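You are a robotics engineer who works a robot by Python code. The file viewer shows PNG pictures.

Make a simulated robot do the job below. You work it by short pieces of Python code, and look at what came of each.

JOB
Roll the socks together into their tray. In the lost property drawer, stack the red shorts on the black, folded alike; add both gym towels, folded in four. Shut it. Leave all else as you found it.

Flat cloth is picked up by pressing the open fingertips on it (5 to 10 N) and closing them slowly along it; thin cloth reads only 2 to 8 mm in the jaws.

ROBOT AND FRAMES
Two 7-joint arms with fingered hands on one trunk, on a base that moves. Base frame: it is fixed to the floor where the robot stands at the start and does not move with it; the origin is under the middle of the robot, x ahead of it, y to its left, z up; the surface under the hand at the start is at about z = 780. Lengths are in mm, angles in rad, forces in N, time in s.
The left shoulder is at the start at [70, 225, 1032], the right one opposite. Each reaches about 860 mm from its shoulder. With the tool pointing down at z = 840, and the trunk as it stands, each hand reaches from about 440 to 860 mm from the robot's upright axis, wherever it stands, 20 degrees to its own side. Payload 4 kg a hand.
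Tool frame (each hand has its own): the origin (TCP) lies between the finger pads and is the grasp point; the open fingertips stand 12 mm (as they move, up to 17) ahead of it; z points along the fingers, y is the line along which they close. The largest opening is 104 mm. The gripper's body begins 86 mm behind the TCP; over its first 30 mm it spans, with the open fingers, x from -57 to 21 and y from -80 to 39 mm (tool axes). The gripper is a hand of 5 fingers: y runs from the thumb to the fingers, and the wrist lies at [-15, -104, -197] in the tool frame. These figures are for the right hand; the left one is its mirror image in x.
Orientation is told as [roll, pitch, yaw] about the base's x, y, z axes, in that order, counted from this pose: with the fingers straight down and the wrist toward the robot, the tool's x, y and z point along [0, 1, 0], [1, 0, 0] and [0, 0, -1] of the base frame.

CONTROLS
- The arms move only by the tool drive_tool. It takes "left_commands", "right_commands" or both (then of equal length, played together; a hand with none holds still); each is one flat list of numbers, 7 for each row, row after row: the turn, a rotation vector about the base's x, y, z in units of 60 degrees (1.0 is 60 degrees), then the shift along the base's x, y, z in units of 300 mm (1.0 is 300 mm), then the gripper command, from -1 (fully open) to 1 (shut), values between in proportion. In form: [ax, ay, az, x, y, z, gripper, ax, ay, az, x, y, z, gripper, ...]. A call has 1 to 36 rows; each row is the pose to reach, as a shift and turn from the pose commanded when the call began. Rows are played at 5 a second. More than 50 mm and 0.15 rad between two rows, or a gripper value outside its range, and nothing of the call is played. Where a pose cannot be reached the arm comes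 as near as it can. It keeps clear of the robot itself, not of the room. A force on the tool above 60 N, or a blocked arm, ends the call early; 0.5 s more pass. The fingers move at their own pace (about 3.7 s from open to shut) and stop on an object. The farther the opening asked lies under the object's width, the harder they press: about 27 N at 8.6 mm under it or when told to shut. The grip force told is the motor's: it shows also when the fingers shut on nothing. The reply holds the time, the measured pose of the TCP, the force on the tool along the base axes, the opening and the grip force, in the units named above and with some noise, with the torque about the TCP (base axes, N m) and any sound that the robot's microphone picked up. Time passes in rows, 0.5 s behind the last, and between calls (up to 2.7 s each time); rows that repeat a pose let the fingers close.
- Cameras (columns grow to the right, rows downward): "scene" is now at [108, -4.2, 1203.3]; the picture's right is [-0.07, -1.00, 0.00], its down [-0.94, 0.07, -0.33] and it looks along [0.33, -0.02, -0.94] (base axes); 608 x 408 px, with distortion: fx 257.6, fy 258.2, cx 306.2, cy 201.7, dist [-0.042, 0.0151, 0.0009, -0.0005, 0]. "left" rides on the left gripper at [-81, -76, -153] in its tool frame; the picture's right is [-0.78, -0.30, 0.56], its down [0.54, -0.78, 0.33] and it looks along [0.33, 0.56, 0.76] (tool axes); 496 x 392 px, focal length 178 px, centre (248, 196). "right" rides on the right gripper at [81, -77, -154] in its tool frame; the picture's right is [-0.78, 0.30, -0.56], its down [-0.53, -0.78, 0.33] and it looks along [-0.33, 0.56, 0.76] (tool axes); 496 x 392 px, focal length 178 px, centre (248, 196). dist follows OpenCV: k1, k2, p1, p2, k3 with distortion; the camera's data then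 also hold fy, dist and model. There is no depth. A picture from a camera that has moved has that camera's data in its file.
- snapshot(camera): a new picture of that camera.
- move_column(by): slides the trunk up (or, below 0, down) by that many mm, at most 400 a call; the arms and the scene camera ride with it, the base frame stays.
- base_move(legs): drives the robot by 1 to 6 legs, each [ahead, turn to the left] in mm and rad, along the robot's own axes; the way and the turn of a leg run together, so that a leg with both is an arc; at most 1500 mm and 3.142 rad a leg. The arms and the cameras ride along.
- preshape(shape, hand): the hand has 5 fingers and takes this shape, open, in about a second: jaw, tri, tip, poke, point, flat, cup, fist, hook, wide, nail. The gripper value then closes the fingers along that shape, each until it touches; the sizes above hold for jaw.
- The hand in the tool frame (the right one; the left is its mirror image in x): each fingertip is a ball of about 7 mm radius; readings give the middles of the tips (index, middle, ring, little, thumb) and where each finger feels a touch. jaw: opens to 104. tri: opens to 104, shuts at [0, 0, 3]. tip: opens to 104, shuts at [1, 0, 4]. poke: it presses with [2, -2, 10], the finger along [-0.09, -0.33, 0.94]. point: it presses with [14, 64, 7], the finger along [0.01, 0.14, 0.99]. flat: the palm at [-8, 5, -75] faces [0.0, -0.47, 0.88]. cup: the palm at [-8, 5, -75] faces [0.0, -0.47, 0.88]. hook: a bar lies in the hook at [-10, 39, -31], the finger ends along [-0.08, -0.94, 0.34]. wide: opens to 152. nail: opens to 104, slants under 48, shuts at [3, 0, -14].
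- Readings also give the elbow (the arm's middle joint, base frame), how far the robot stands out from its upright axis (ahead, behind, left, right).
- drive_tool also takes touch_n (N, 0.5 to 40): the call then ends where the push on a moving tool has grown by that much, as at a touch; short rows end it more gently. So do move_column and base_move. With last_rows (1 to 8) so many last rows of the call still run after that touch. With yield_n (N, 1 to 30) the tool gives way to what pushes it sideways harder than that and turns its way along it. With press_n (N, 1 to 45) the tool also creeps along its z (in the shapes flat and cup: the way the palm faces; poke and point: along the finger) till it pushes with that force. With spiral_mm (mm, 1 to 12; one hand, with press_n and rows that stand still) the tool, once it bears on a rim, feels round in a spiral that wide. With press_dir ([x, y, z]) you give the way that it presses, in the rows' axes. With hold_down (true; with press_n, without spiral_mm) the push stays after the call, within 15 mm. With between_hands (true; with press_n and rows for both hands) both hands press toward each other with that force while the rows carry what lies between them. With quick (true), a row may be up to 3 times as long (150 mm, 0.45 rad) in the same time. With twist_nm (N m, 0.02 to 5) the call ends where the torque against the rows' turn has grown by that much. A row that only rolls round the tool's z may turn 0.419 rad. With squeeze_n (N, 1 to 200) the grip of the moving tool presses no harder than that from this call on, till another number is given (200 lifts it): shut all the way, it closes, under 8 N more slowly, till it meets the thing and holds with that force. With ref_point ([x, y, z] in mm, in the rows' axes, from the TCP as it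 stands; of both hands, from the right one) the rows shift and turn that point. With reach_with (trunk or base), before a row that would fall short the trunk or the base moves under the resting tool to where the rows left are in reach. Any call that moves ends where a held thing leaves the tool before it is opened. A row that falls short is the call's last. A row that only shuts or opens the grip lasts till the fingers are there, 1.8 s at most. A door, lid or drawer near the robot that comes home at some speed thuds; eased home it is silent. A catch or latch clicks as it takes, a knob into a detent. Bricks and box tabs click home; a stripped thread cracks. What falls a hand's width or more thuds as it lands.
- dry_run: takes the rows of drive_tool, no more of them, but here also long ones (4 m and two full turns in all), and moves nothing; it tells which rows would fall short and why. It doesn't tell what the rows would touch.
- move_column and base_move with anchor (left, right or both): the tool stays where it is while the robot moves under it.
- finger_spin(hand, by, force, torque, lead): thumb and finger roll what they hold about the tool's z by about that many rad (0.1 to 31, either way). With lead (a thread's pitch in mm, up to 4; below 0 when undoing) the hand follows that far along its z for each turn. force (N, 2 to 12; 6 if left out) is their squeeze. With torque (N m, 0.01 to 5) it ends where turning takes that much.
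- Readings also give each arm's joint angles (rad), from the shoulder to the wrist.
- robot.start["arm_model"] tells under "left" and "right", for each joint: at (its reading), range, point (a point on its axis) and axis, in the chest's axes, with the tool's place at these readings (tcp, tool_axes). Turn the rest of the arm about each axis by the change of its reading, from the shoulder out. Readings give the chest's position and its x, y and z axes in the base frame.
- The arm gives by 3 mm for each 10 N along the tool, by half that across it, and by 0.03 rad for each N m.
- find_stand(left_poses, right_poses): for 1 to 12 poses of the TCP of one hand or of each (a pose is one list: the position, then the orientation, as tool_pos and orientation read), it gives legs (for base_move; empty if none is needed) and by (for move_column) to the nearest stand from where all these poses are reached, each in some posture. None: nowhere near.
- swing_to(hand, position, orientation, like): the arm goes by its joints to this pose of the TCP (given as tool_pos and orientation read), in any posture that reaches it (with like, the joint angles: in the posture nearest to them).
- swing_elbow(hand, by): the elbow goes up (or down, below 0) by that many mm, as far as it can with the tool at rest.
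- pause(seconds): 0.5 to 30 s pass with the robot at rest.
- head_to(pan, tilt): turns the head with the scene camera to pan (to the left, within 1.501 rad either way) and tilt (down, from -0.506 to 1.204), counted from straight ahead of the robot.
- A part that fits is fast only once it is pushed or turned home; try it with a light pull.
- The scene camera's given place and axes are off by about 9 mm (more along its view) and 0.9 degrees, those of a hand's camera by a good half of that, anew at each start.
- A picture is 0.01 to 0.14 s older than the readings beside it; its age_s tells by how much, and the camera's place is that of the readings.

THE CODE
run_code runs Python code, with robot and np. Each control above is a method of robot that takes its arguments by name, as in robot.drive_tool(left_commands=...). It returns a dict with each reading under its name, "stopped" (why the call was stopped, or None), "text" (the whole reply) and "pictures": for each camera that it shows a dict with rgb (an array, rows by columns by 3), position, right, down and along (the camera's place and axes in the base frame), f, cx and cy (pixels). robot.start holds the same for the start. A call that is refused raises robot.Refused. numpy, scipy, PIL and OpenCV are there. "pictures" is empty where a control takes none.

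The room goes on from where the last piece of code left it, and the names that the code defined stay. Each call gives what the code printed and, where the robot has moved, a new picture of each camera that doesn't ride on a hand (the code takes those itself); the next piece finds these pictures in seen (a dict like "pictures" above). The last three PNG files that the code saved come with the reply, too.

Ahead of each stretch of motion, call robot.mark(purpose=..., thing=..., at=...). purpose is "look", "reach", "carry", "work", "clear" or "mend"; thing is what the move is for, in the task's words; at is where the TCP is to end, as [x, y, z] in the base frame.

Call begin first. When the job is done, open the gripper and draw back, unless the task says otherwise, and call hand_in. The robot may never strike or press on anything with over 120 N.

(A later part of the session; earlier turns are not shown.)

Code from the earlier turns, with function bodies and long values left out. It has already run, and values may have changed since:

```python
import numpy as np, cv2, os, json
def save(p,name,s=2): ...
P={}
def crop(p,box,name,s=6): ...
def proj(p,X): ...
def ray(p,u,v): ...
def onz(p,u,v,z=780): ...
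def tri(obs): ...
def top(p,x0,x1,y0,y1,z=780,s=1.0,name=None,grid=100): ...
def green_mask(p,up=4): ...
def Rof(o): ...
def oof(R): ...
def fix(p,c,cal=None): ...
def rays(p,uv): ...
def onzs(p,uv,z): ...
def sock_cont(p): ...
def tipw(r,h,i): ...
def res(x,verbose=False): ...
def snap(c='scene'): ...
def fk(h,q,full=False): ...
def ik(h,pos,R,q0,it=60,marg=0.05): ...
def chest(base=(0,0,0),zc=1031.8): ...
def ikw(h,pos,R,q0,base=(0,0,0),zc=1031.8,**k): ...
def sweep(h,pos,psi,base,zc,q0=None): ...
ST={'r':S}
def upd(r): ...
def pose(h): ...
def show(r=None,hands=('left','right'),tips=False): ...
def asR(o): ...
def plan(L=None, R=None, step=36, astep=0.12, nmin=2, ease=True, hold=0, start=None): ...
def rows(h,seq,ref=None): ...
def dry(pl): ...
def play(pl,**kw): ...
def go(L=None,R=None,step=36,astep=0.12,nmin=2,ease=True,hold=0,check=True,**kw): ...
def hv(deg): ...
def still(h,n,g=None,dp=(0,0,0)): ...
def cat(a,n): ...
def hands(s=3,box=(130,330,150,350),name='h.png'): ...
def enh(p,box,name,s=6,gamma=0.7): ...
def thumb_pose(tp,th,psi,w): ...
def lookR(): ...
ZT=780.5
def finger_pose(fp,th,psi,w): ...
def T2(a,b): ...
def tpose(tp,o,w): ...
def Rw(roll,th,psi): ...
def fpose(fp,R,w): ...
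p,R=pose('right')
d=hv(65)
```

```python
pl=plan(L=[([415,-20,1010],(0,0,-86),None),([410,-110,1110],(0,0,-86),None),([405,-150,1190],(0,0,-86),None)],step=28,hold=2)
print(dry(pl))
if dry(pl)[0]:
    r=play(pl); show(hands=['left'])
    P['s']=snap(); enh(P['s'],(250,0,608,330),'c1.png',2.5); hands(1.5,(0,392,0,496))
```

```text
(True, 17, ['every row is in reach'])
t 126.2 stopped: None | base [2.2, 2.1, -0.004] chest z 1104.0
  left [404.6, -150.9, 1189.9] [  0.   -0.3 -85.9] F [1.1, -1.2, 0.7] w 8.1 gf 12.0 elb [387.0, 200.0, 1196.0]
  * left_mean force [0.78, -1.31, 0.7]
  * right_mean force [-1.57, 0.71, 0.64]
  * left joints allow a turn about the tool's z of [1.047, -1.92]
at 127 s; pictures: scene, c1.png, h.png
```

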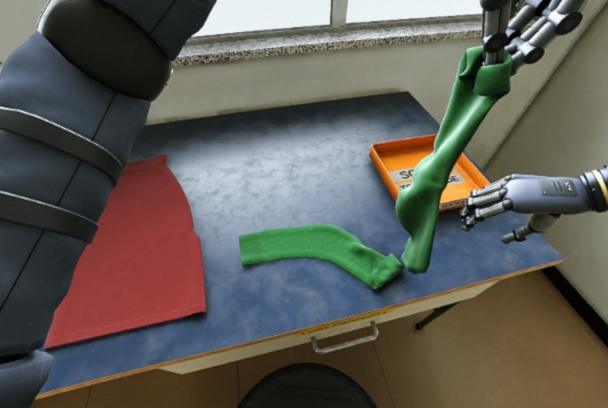

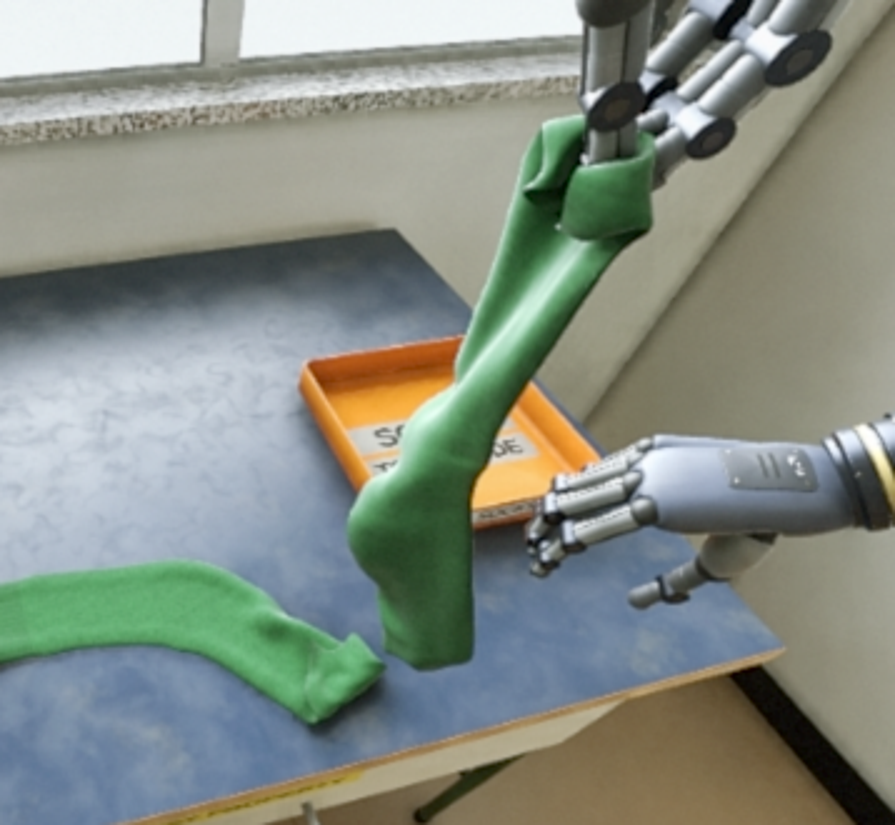

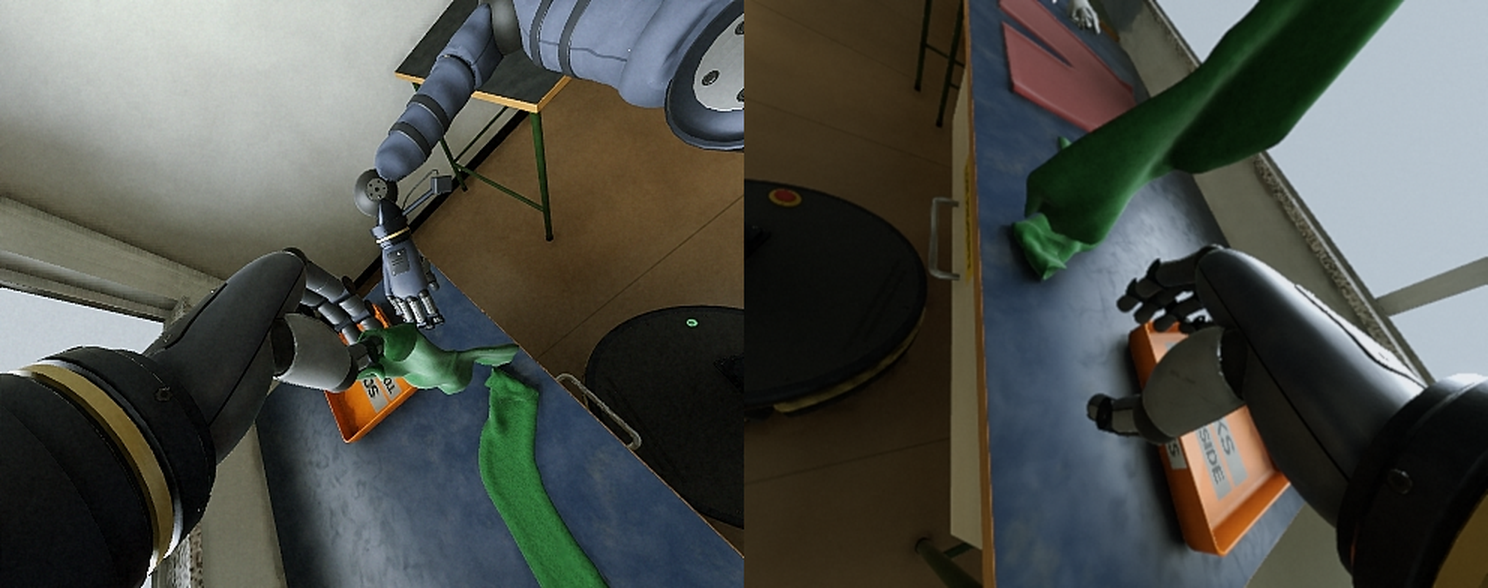

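```python
enh(P['s'],(360,200,450,295),'c1.png',8); enh(P['r'],(160,80,290,200),'c2.png',7,0.5); enh(P['l'],(270,205,370,285),'c3.png',8)
```

```text
at 127 s; pictures: c1.png, c2.png, c3.png
```

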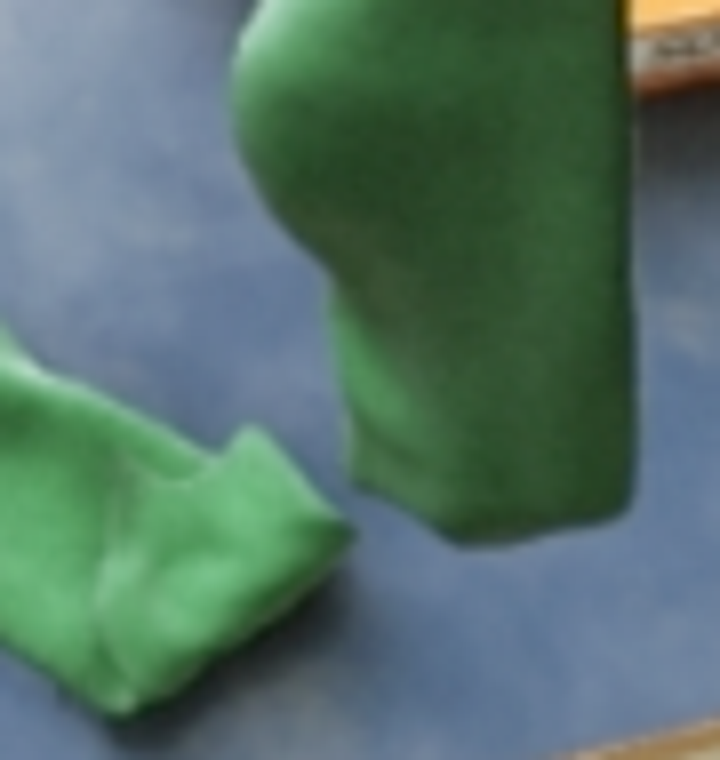

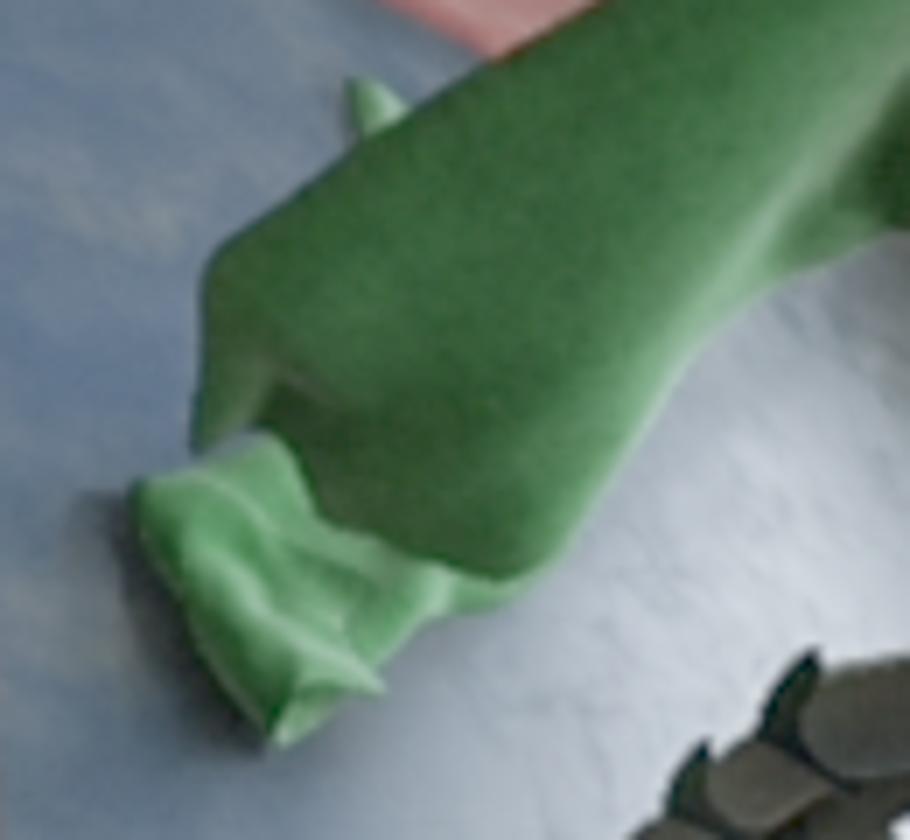

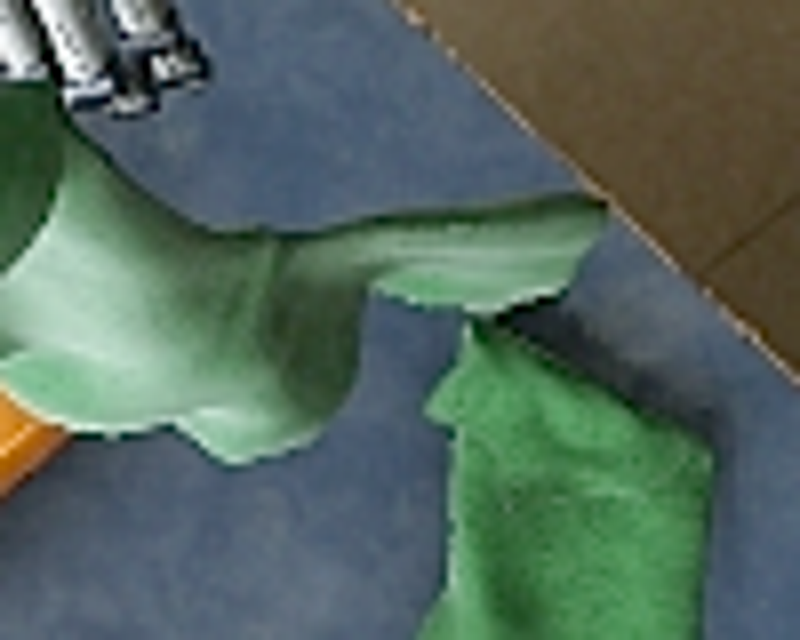

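```python
for o in ([(P['s'],438.3,263.9),(P['r'],189.5,117),(P['l'],345.1,230.1)],[(P['s'],417.6,267.6),(P['r'],187.8,143.1),(P['l'],339.5,241.4)],[(P['s'],404,260.1),(P['l'],329.5,244)],[(P['s'],403.5,266),(P['r'],199,185.5),(P['l'],329,245)],[(P['s'],375,289),(P['r'],178.5,149.5),(P['l'],358.5,261.5)],[(P['s'],391,253),(P['r'],214,178),(P['l'],323,255.5)]):
    X,e=tri(o); print(X.round(),e)
```

```text
[ 327. -179.  912.] [array([-4.1,  4.3]), array([ 3.9, -2.3]), array([-3.1, -2.9])]
[ 345. -168.  865.] [array([-2.9,  2. ]), array([5.9, 0.8]), array([ 0.6, -2.9])]
[ 380. -169.  829.] [array([1.7, 0.7]), array([0. , 1.3])]
[ 386. -177.  793.] [array([ 0.1, -0. ]), array([-0.3, -0.1]), array([-0.2,  0.1])]
[ 338. -114.  789.] [array([ 0.1, -1.1]), array([-0.7,  0.2]), array([0.5, 0.2])]
[ 410. -154.  800.] [array([ 0.7, -0. ]), array([0.6, 0.5]), array([0.8, 0.5])]
at 127 s; pictures: none, as the robot has not moved
```

```python
robot.mark(purpose="mend", thing="lay the upper sock on the lower", at=[402.,160.,802.])
r=go(L=[([407,-172,1150],None,None),([407,-168,1122],None,None),([409,-125,1106],None,None),([410,-75,1062],None,None),([410,-25,1010],None,None)],step=13,hold=1); show(hands=['left'])
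P['s']=snap(); enh(P['s'],(220,100,450,310),'c1.png',4); hands(1.5,(0,392,0,496))
```

```text
t 132.6 stopped: None | base [2.2, 2.1, -0.004] chest z 1103.4
  left [409.9, -24.8, 1010.3] [  0.1  -0.3 -85.9] F [-0.3, -2.2, 0.8] w 8.1 gf 11.6 elb [372.0, 356.0, 1069.0]
  * left joints allow a turn about the tool's z of [2.793, -3.316]
at 133 s; pictures: scene, c1.png, h.png
```

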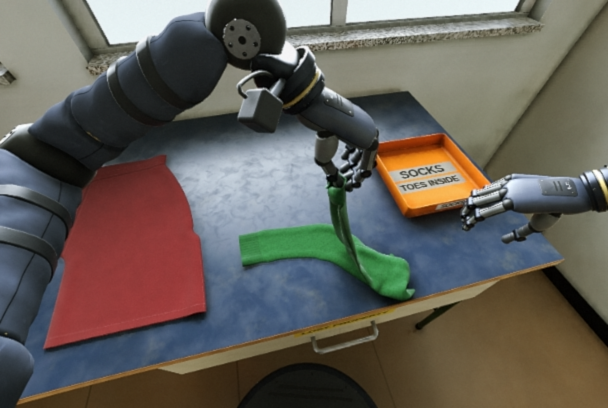

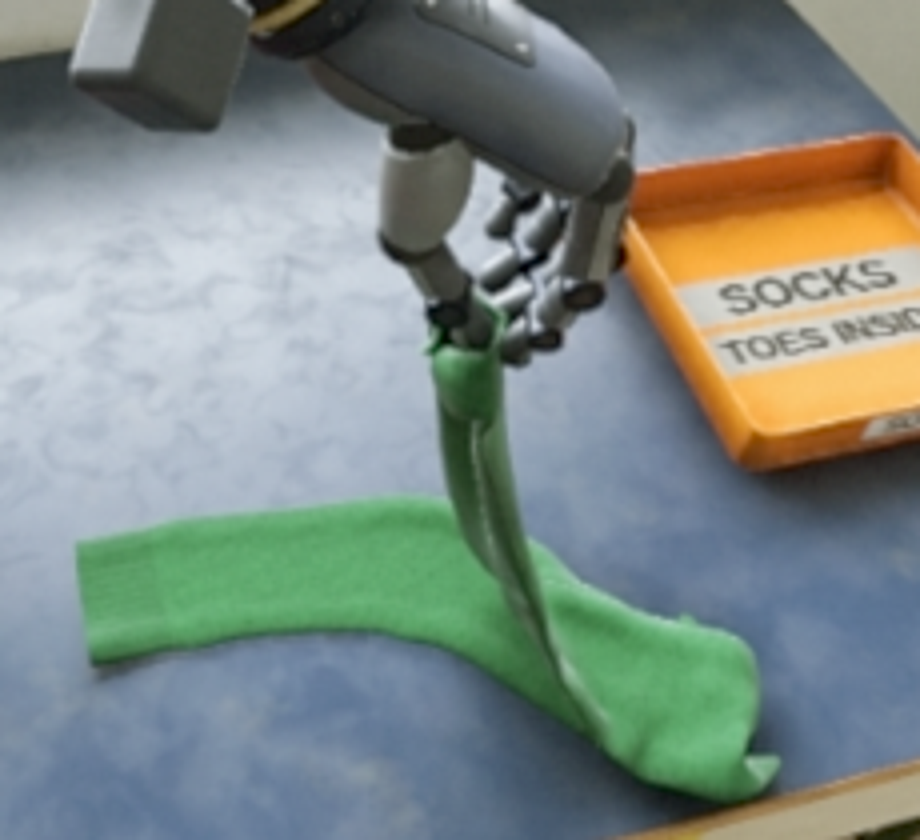

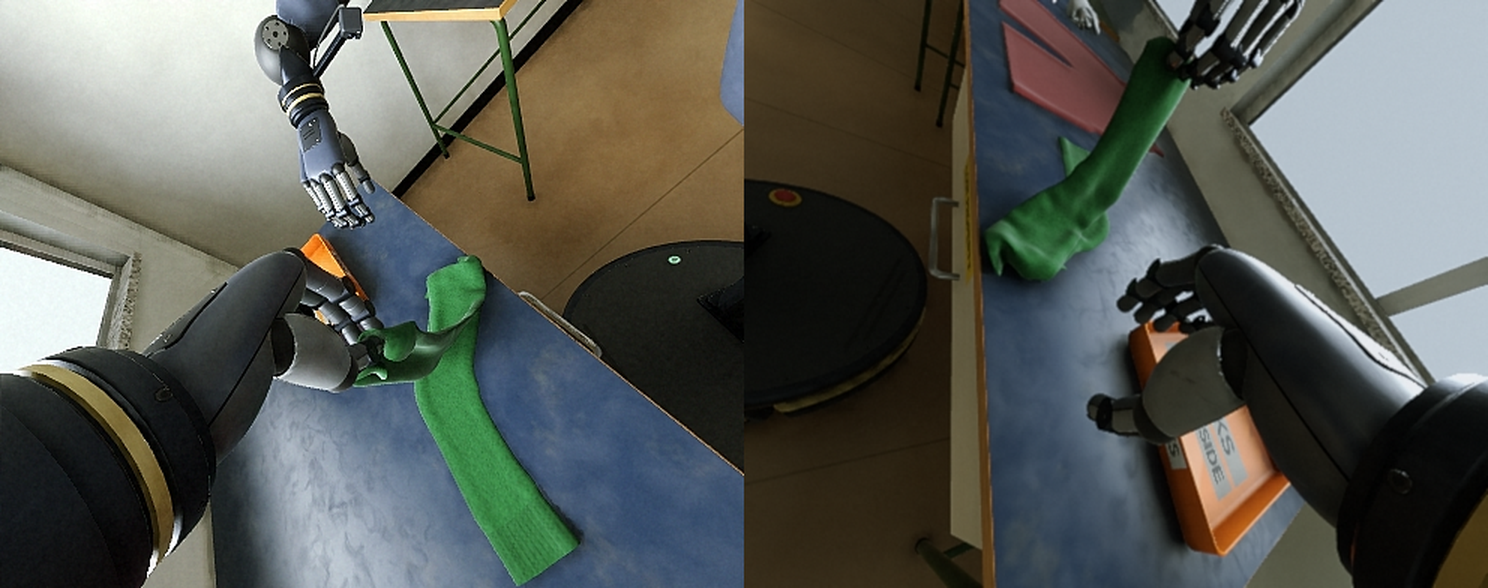

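```python
r=go(L=[([426,15,1012],(0,0,-84),None),([424,75,945],(0,0,-80),None)],step=12,hold=1); show(hands=['left'])
P['s']=snap(); top(P['s'],280,580,-250,250,z=795,s=2.4,name='t1.png',grid=50); P['r']=snap('right'); enh(P['r'],(140,40,290,200),'c2.png',5,0.6)
```

```text
t 135.7 stopped: None | base [2.2, 2.1, -0.004] chest z 1103.4
  left [424.2, 75.0, 944.6] [  0.1   0.3 -80.4] F [-0.1, -1.0, 1.1] w 8.1 gf 12.2 elb [306.0, 444.0, 1028.0]
  * left joints allow a turn about the tool's z of [2.967, -3.491]
at 136 s; pictures: scene, t1.png, c2.png
```

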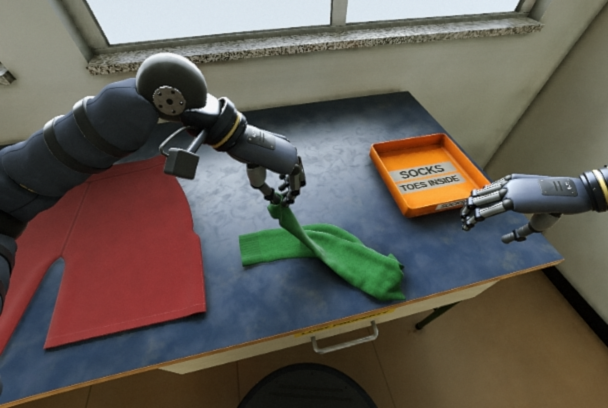

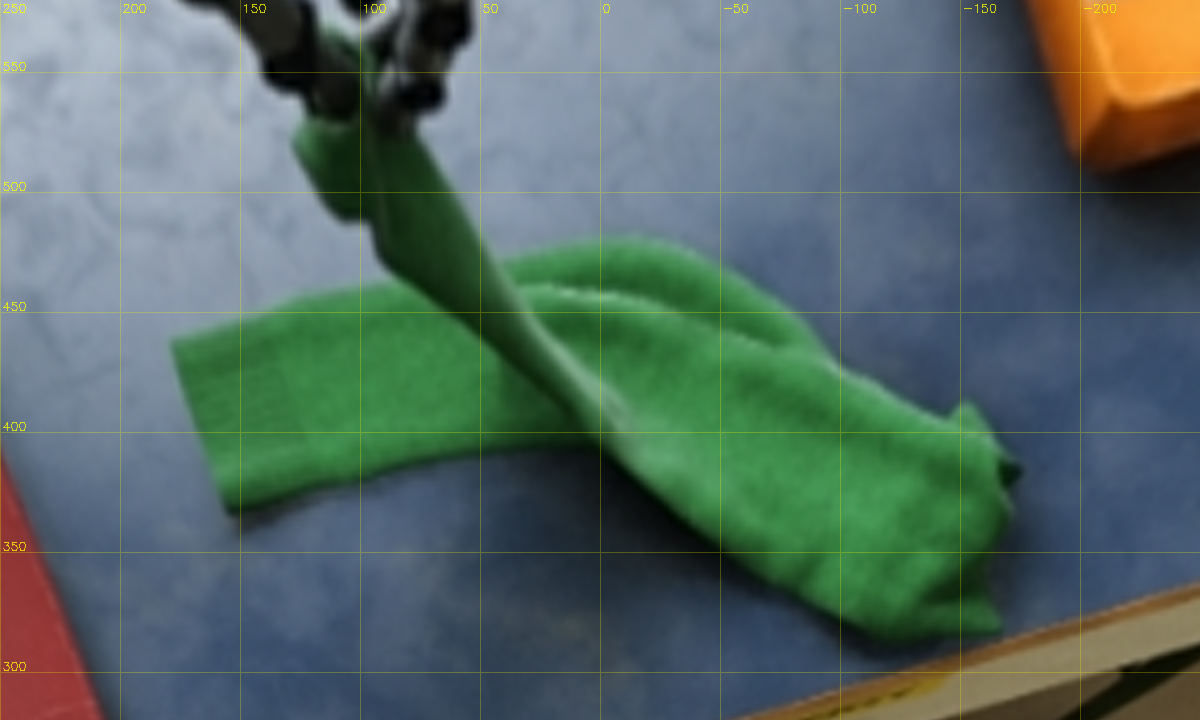

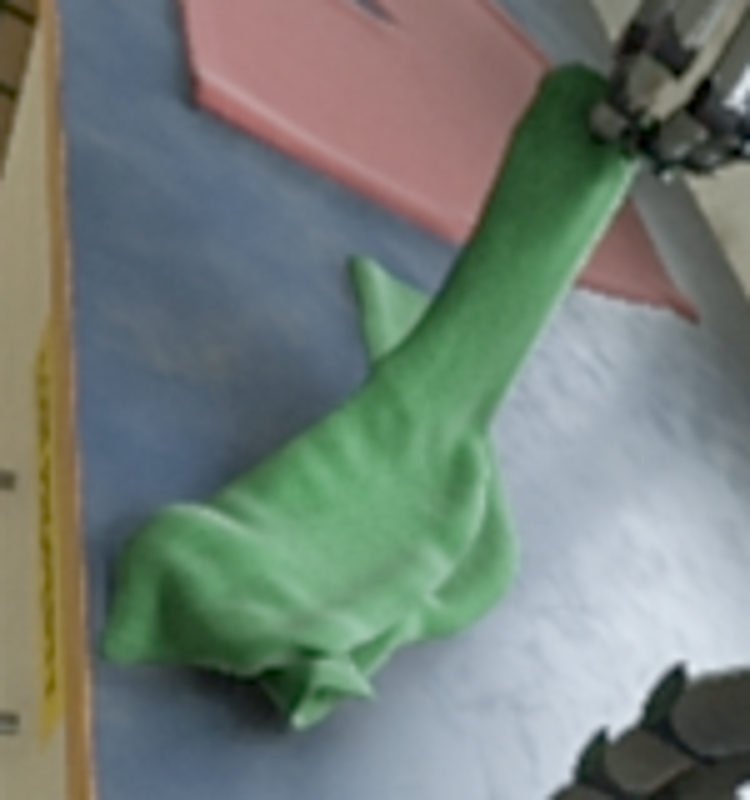

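```python
r=go(L=[([468,92,944],(0,0,-80),None),([460,122,885],(0,0,-78),None),([425,158,830],(0,-10,-75),None),([408,168,803],(0,-15,-74),None)],step=13,hold=1); show(hands=['left'])
P['s']=snap(); top(P['s'],280,580,-250,250,z=795,s=2.4,name='t1.png',grid=50); P['r']=snap('right'); enh(P['r'],(140,40,290,200),'c2.png',5,0.6)
```

```text
t 140.2 stopped: None | base [2.2, 2.1, -0.004] chest z 1104.0
  left [408.0, 168.9, 803.2] [ -0.3 -14.9 -73.5] F [0.6, -0.2, 0.1] w 7.0 gf 11.5 elb [155.0, 530.0, 1008.0]
  * left joints allow a turn about the tool's z of [2.967, -0.349]
at 140 s; pictures: scene, t1.png, c2.png
```

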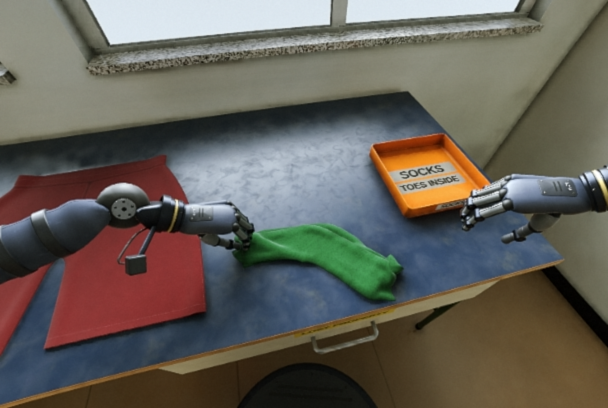

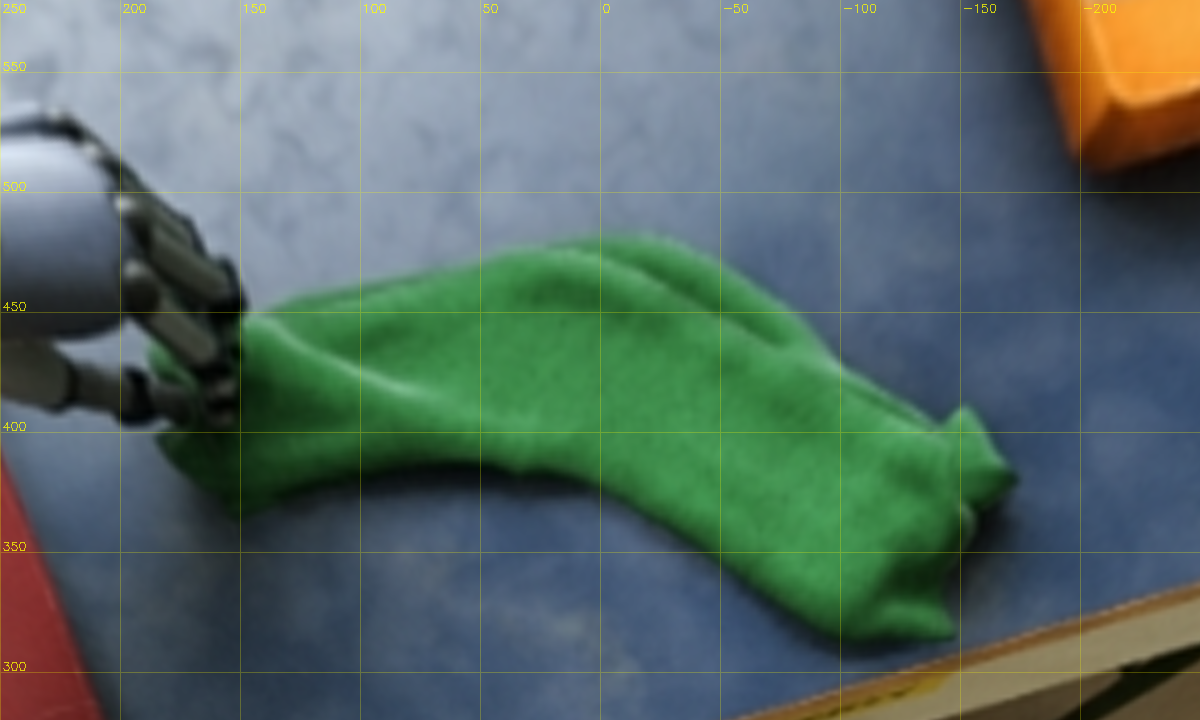

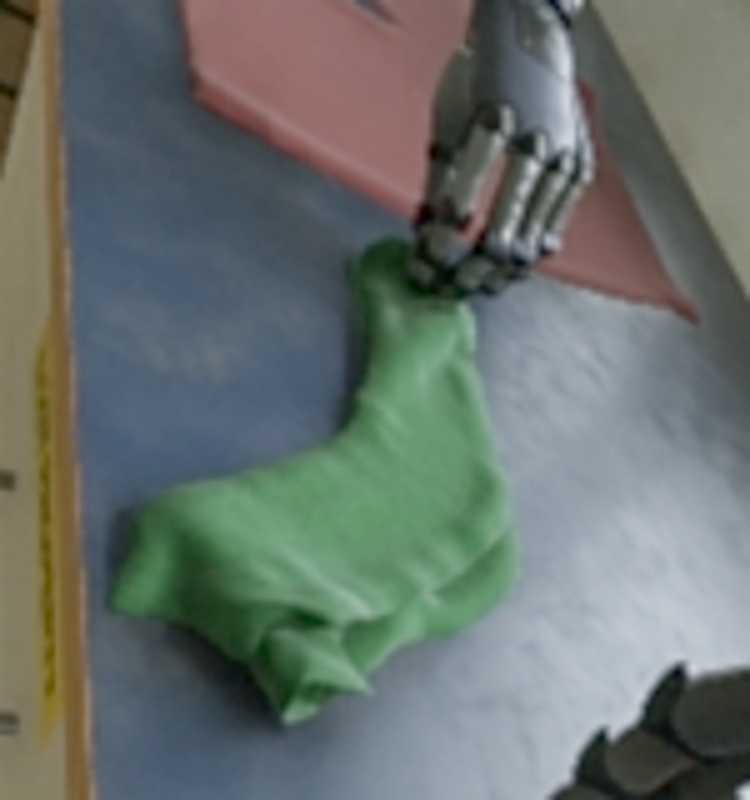

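```python
pl_,Rl=pose('left'); dl=hv(-74); d=hv(57); back=np.array([353,-150,0.])
a=tpose(back-d*13+[0,0,ZT+8.5],(0,-17,57),42)
robot.mark(purpose="reach", thing="toes of both socks", at=[float(x) for x in a[0]])
pl=plan(L=[(pl_+[0,0,2],None,24),(pl_-dl*30+[0,0,6],None,40),(pl_-dl*60+[3,0,30],(0,-8,-74),50),(pl_-dl*75+[5,0,45],(0,-5,-76),50)],
        R=[([400,-285,895],Rw(0,-11,72),56),([380,-220,865],Rw(0,-14,64),50),(a[0]+[0,0,30],a[1],42),a],step=20,hold=1)
print(dry(pl))
if dry(pl)[0]:
    r=play(pl); show(tips=False); lookR()
```

```text
(True, 16, ['every row is in reach'])
t 143.8 stopped: None | base [2.2, 2.1, -0.004] chest z 1102.9
  left [392.2, 240.7, 848.1] [ -0.2  -5.3 -76.3] F [-0.7, -1.3, 0.1] w 48.1 gf 0.1 elb [129.0, 547.0, 1054.0]
  right [359.9, -138.5, 800.4] [  0.  -16.7  56.9] F [-0.6, -2.6, 5.9] w 41.8 gf 0.2 elb [131.0, -540.0, 1021.0]
  * right_touch [None, None, None, None, [3.2, -32.4, 11.7]]
  * left joints allow a turn about the tool's z of [2.967, -1.047]
  * right joints allow a turn about the tool's z of [0.349, 0.0]
at 144 s; pictures: scene, h.png
```

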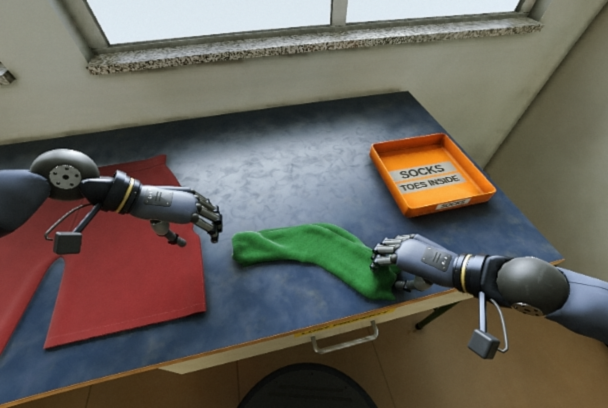

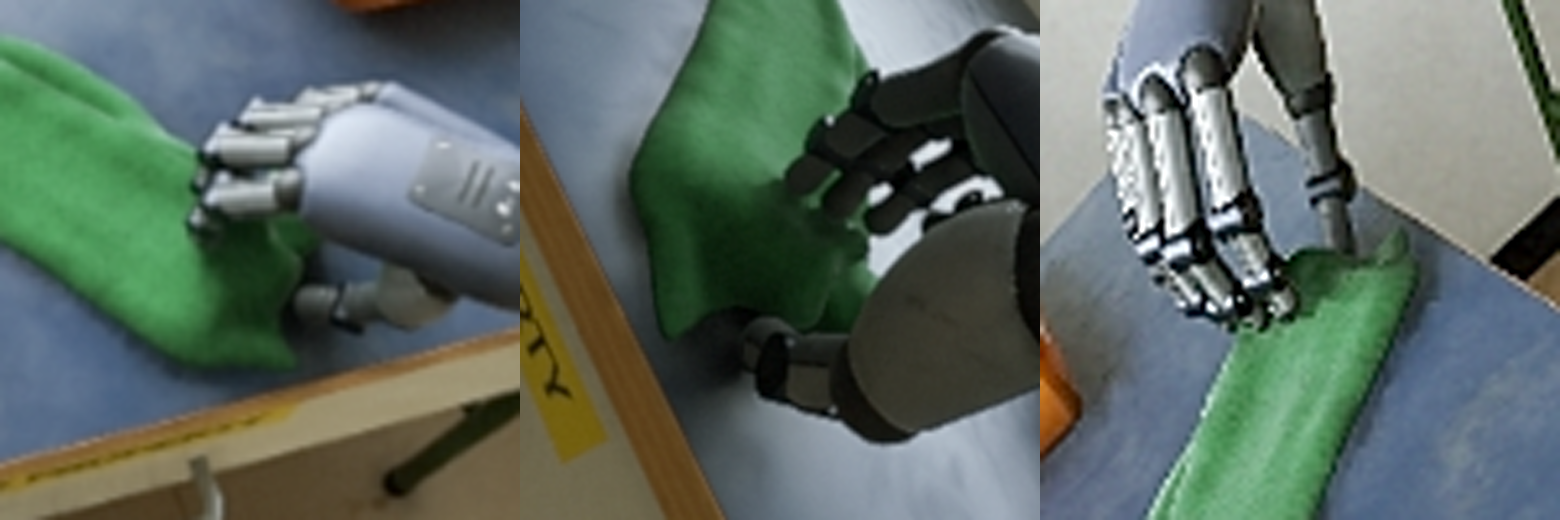

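```python
robot.mark(purpose="work", thing="roll the socks from the toes", at=[402.,-70.,816.])
seq=[tpose(back+d*(-13+28*f)+[0,0,ZT+9.5],(0,-17-13*f,57),42-26*f) for f in np.linspace(1/7,1,7)]
seq+=[(seq[-1][0],seq[-1][1],g) for g in (8,0,0,0)]
r=play({'right':seq},squeeze_n=14); show(hands=['right'],tips=True); lookR(); os.rename('h.png','h0.png')
if ST['r']['right_grip_width']>9:
    p,R=pose('right'); print((p-back)@d)
    r=go(R=[(p+d*3+[0,0,20],(0,-5,57),None),(p+d*22+[0,0,34],(0,30,58),None),(p+d*48+[0,0,32],(0,60,60),None)],step=14,hold=1); show(hands=['right']); lookR()
```

```text
t 146.6 stopped: None | base [2.2, 2.1, -0.004] chest z 1102.8
  right [368.3, -127.6, 799.3] [ -0.2 -30.   57.1] F [-1.1, -1.4, 2.7] w 8.1 gf 13.8 elb [113.0, -540.0, 1013.0]
    tips [[6.1, 10.6, 4.1], [-11.1, 11.3, 2.8], [-28.1, 6.0, 1.0], [-41.6, 8.6, -12.3], [0.7, -5.0, 0.5]] q [0.34, 1.316, -1.021, 2.342, 0.634, -0.136, 0.288]
  * left_mean force [-0.81, -1.35, 0.02]
  * right_mean force [-1.08, -1.48, 2.67]
  * right joints allow a turn about the tool's z of [0.698, 0.0]
at 147 s; pictures: scene, h0.png
```

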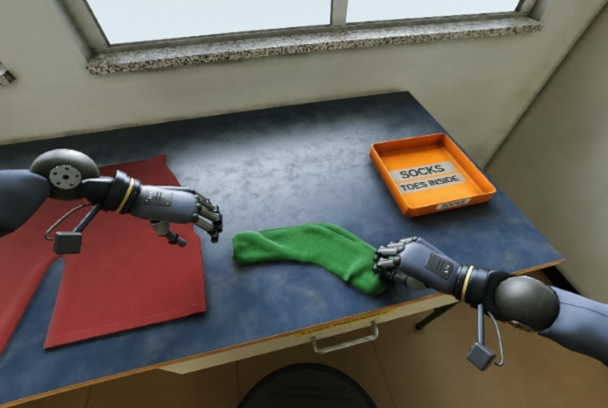

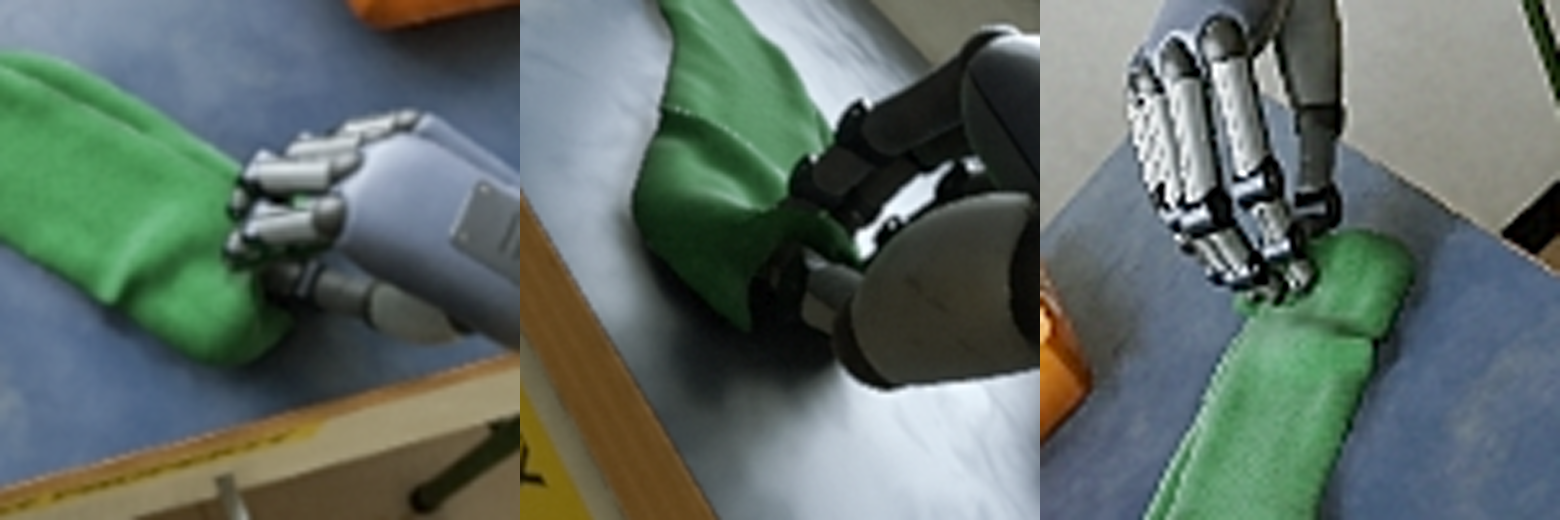

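```python
p,R=pose('right')
r=go(R=[(p+d*1+[0,0,14],(0,-18,57),None),(p+d*6+[0,0,26],(0,0,57),None)],step=12,hold=1); show(hands=['right']); lookR(); enh(P['r'],(190,180,310,310),'c2.png',6,0.5)
```

```text
t 148.6 stopped: None | base [2.2, 2.1, -0.004] chest z 1102.8
  right [371.6, -122.4, 825.7] [ 0.2 -0.2 56.9] F [-1.1, 0.8, -0.6] w 7.0 gf 14.0 elb [208.0, -504.0, 993.0]
  * right joints allow a turn about the tool's z of [0.349, -3.665]
at 149 s; pictures: scene, h.png, c2.png
```

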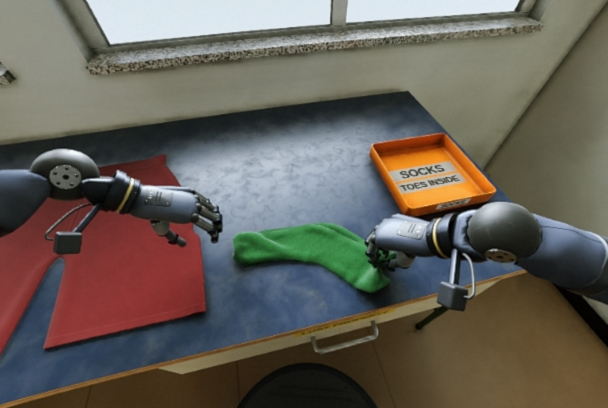

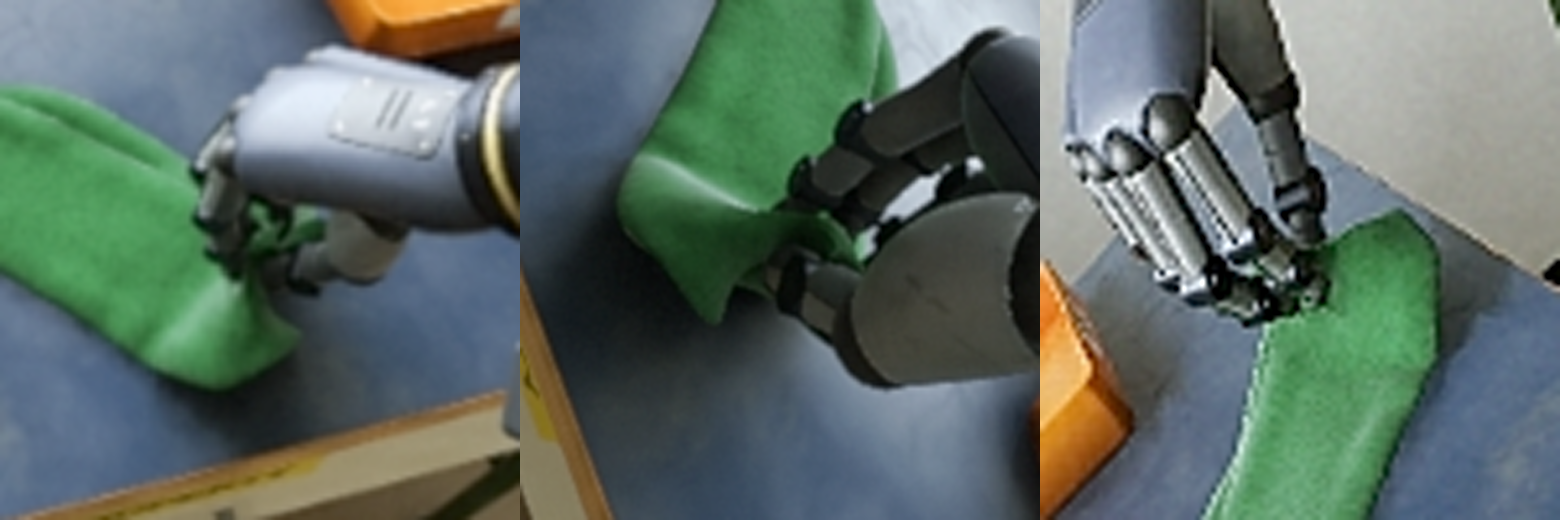

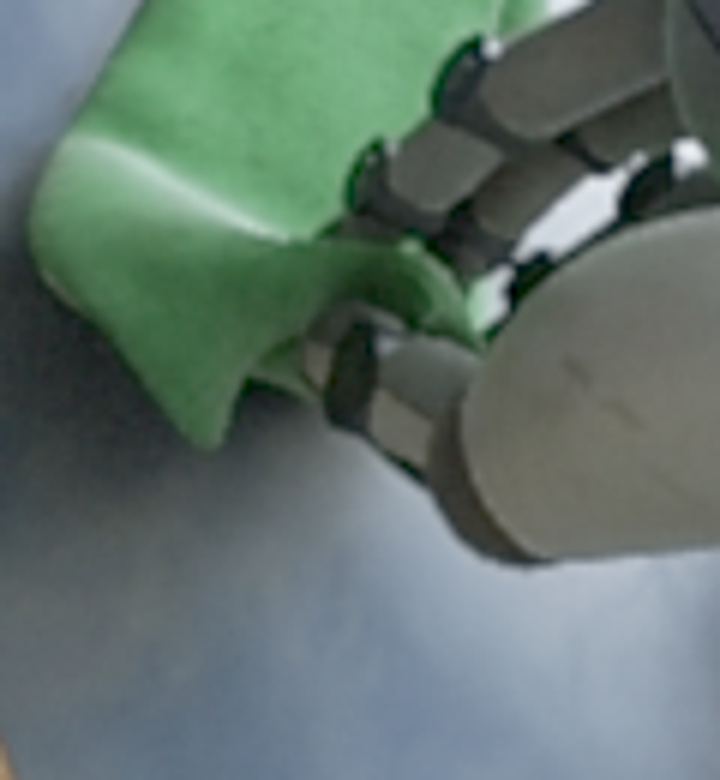

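```python
def sp(s,z,lat=0): return back+d*s+np.array([-d[1],d[0],0])*lat+[0,0,z]
r=go(R=[(sp(58,836),Rw(0,32,58),None),(sp(88,830,-3),Rw(0,58,59),None),(sp(102,816,-4),Rw(0,60,60),None)],step=14,hold=1); show(hands=['right']); lookR()
```

```text
t 151.4 stopped: None | base [2.2, 2.1, -0.004] chest z 1103.6
  right [411.8, -66.0, 815.5] [ 0.3 60.4 60.3] F [-2.1, 1.1, 0.7] w 6.7 gf 14.1 elb [394.0, -264.0, 1051.0]
  * right joints allow a turn about the tool's z of [1.571, -1.396]
at 151 s; pictures: scene, h.png
```

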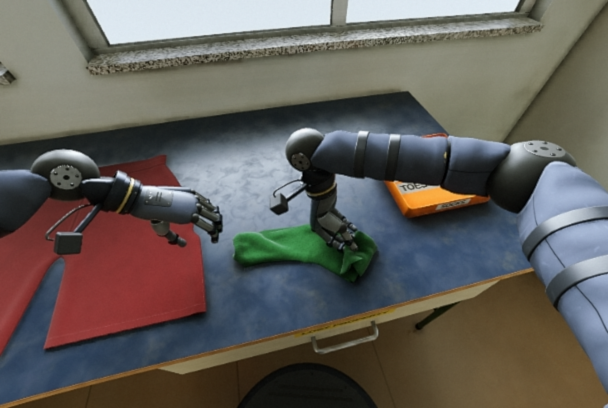

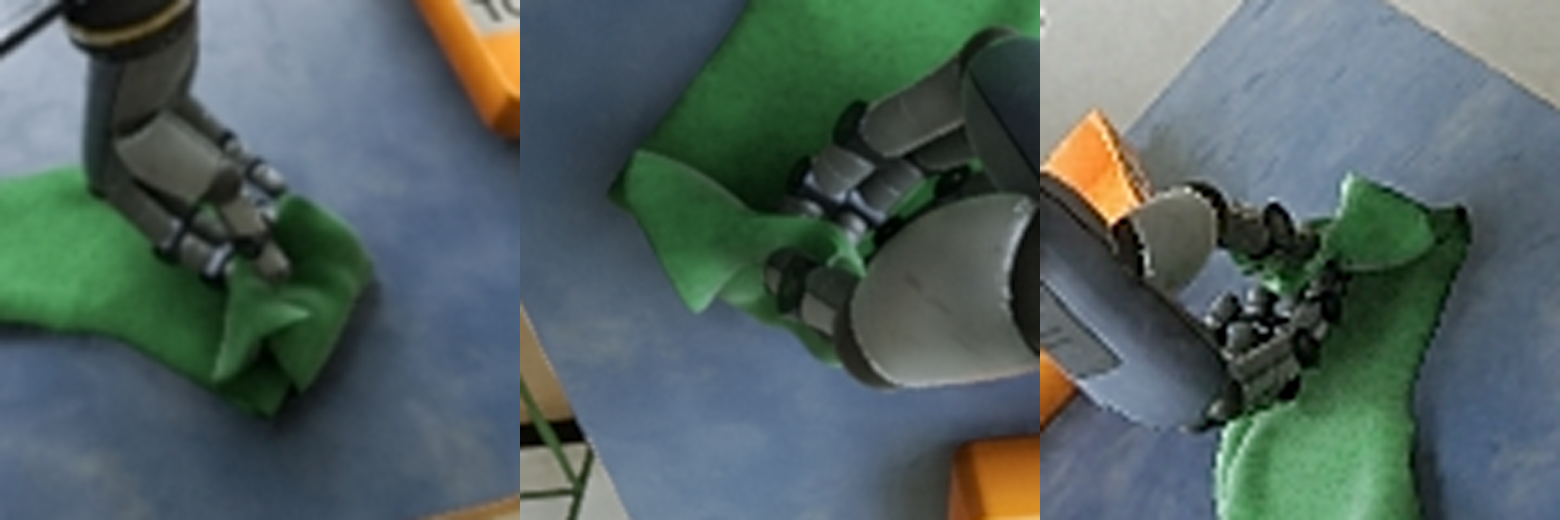

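```python
p,R=pose('right'); f0=p+R@np.array([0,10.5,3.5]); print(f0)
d=hv(62)
r=go(R=[fpose(f0+d*8+[0,0,1],Rw(0,54,60),20),fpose(f0+d*24+[0,0,6],Rw(0,40,61),42),fpose(f0+d*20+[0,0,24],Rw(0,8,62),62)],step=14,hold=1); show(hands=['right']); lookR()
top(P['s'],280,580,-250,250,z=800,s=2.4,name='t1.png',grid=50);
```

```text
[412.84843751 -64.12844976 804.64191184]
t 154.3 stopped: None | base [2.2, 2.1, -0.004] chest z 1103.9
  right [404.9, -79.8, 837.6] [-0.2  7.7 61.9] F [-0.8, 0.7, 1.2] w 64.1 gf 0.1 elb [299.0, -454.0, 1036.0]
  * right joints allow a turn about the tool's z of [2.269, -3.491]
at 155 s; pictures: scene, h.png, t1.png
```

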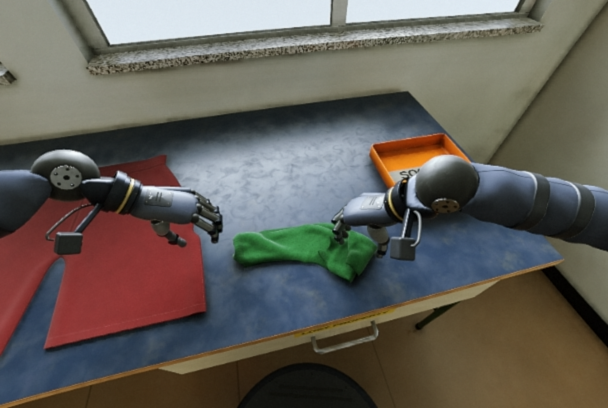

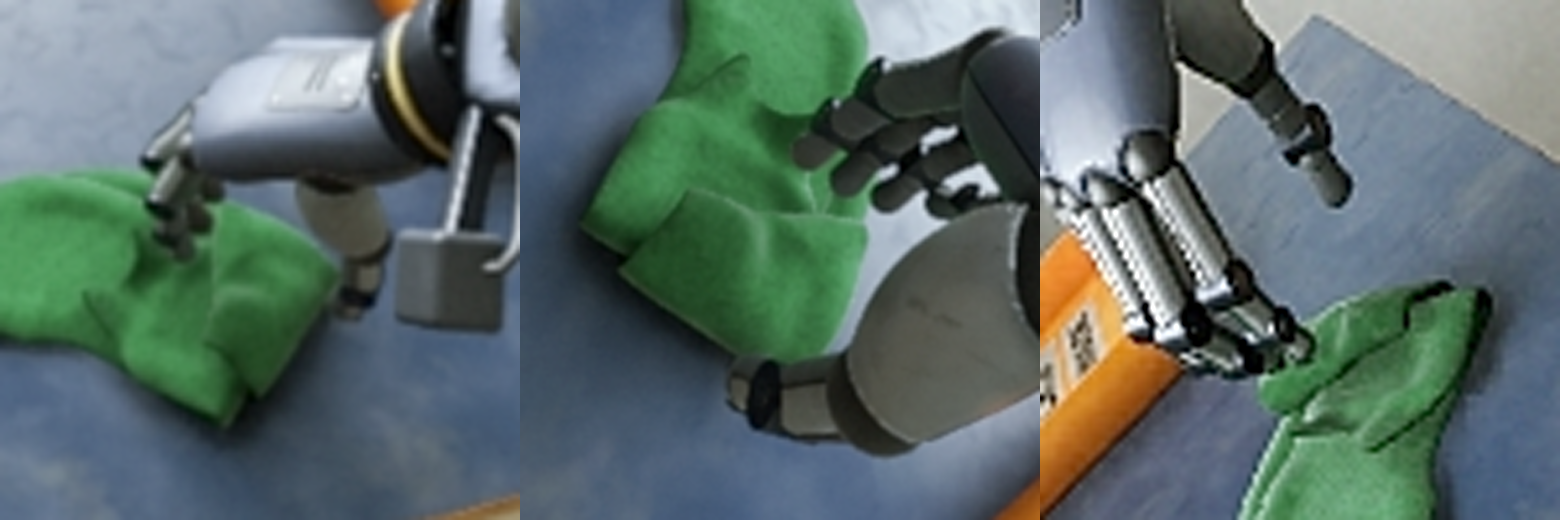

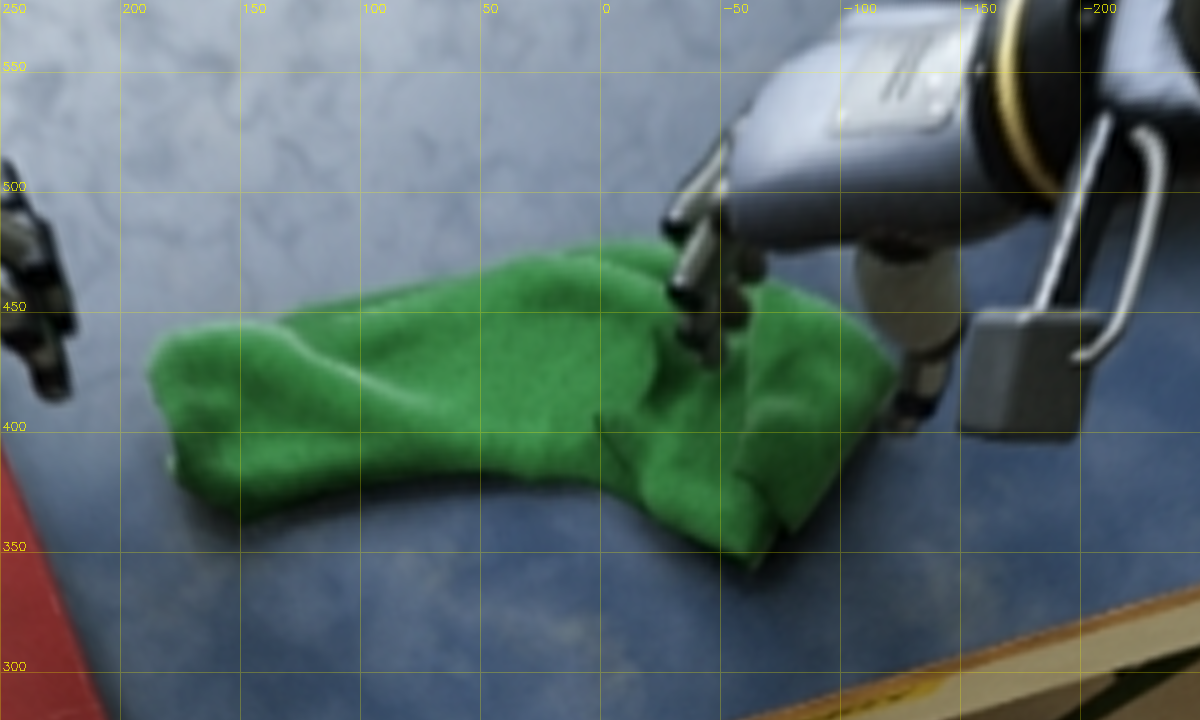

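```python
d=hv(58); back=np.array([389,-100,0.])
a=tpose(back-d*13+[0,0,ZT+9.5],(0,-20,58),40)
r=go(R=[(a[0]+[0,0,30]-d*4,Rw(0,-12,59),48),a],step=14); show(hands=['right'])
seq=[tpose(back+d*(-13+24*f)+[0,0,ZT+9.5],(0,-20-12*f,58),40-22*f) for f in np.linspace(1/6,1,6)]
seq+=[(seq[-1][0],seq[-1][1],g) for g in (8,0,0,0)]
r=play({'right':seq},squeeze_n=14); show(hands=['right'],tips=True); lookR()
```

```text
t 156.5 stopped: None | base [2.2, 2.1, -0.004] chest z 1103.9
  right [395.7, -89.9, 801.6] [  0.3 -20.   58.2] F [0.1, -0.6, 1.8] w 39.4 gf 0.0 elb [191.0, -516.0, 1004.0]
  * right joints allow a turn about the tool's z of [1.92, -0.175]
t 159.3 stopped: None | base [2.2, 2.1, -0.004] chest z 1103.9
  right [401.0, -80.2, 801.2] [  0.2 -31.8  57.8] F [-1.1, -0.9, 2.2] w 8.7 gf 14.0 elb [164.0, -517.0, 980.0]
    tips [[5.9, 12.4, 3.8], [-10.9, 11.8, 3.7], [-27.3, 7.5, 0.9], [-42.5, 9.1, -11.6], [1.8, -5.8, 0.5]] q [0.607, 1.14, -1.234, 2.264, 0.459, -0.218, 0.496]
  * left_mean force [0.61, -0.76, 0.39]
  * right_mean force [-1.02, -1.04, 2.03]
  * right joints allow a turn about the tool's z of [2.094, -0.175]
at 159 s; pictures: scene, h.png
```

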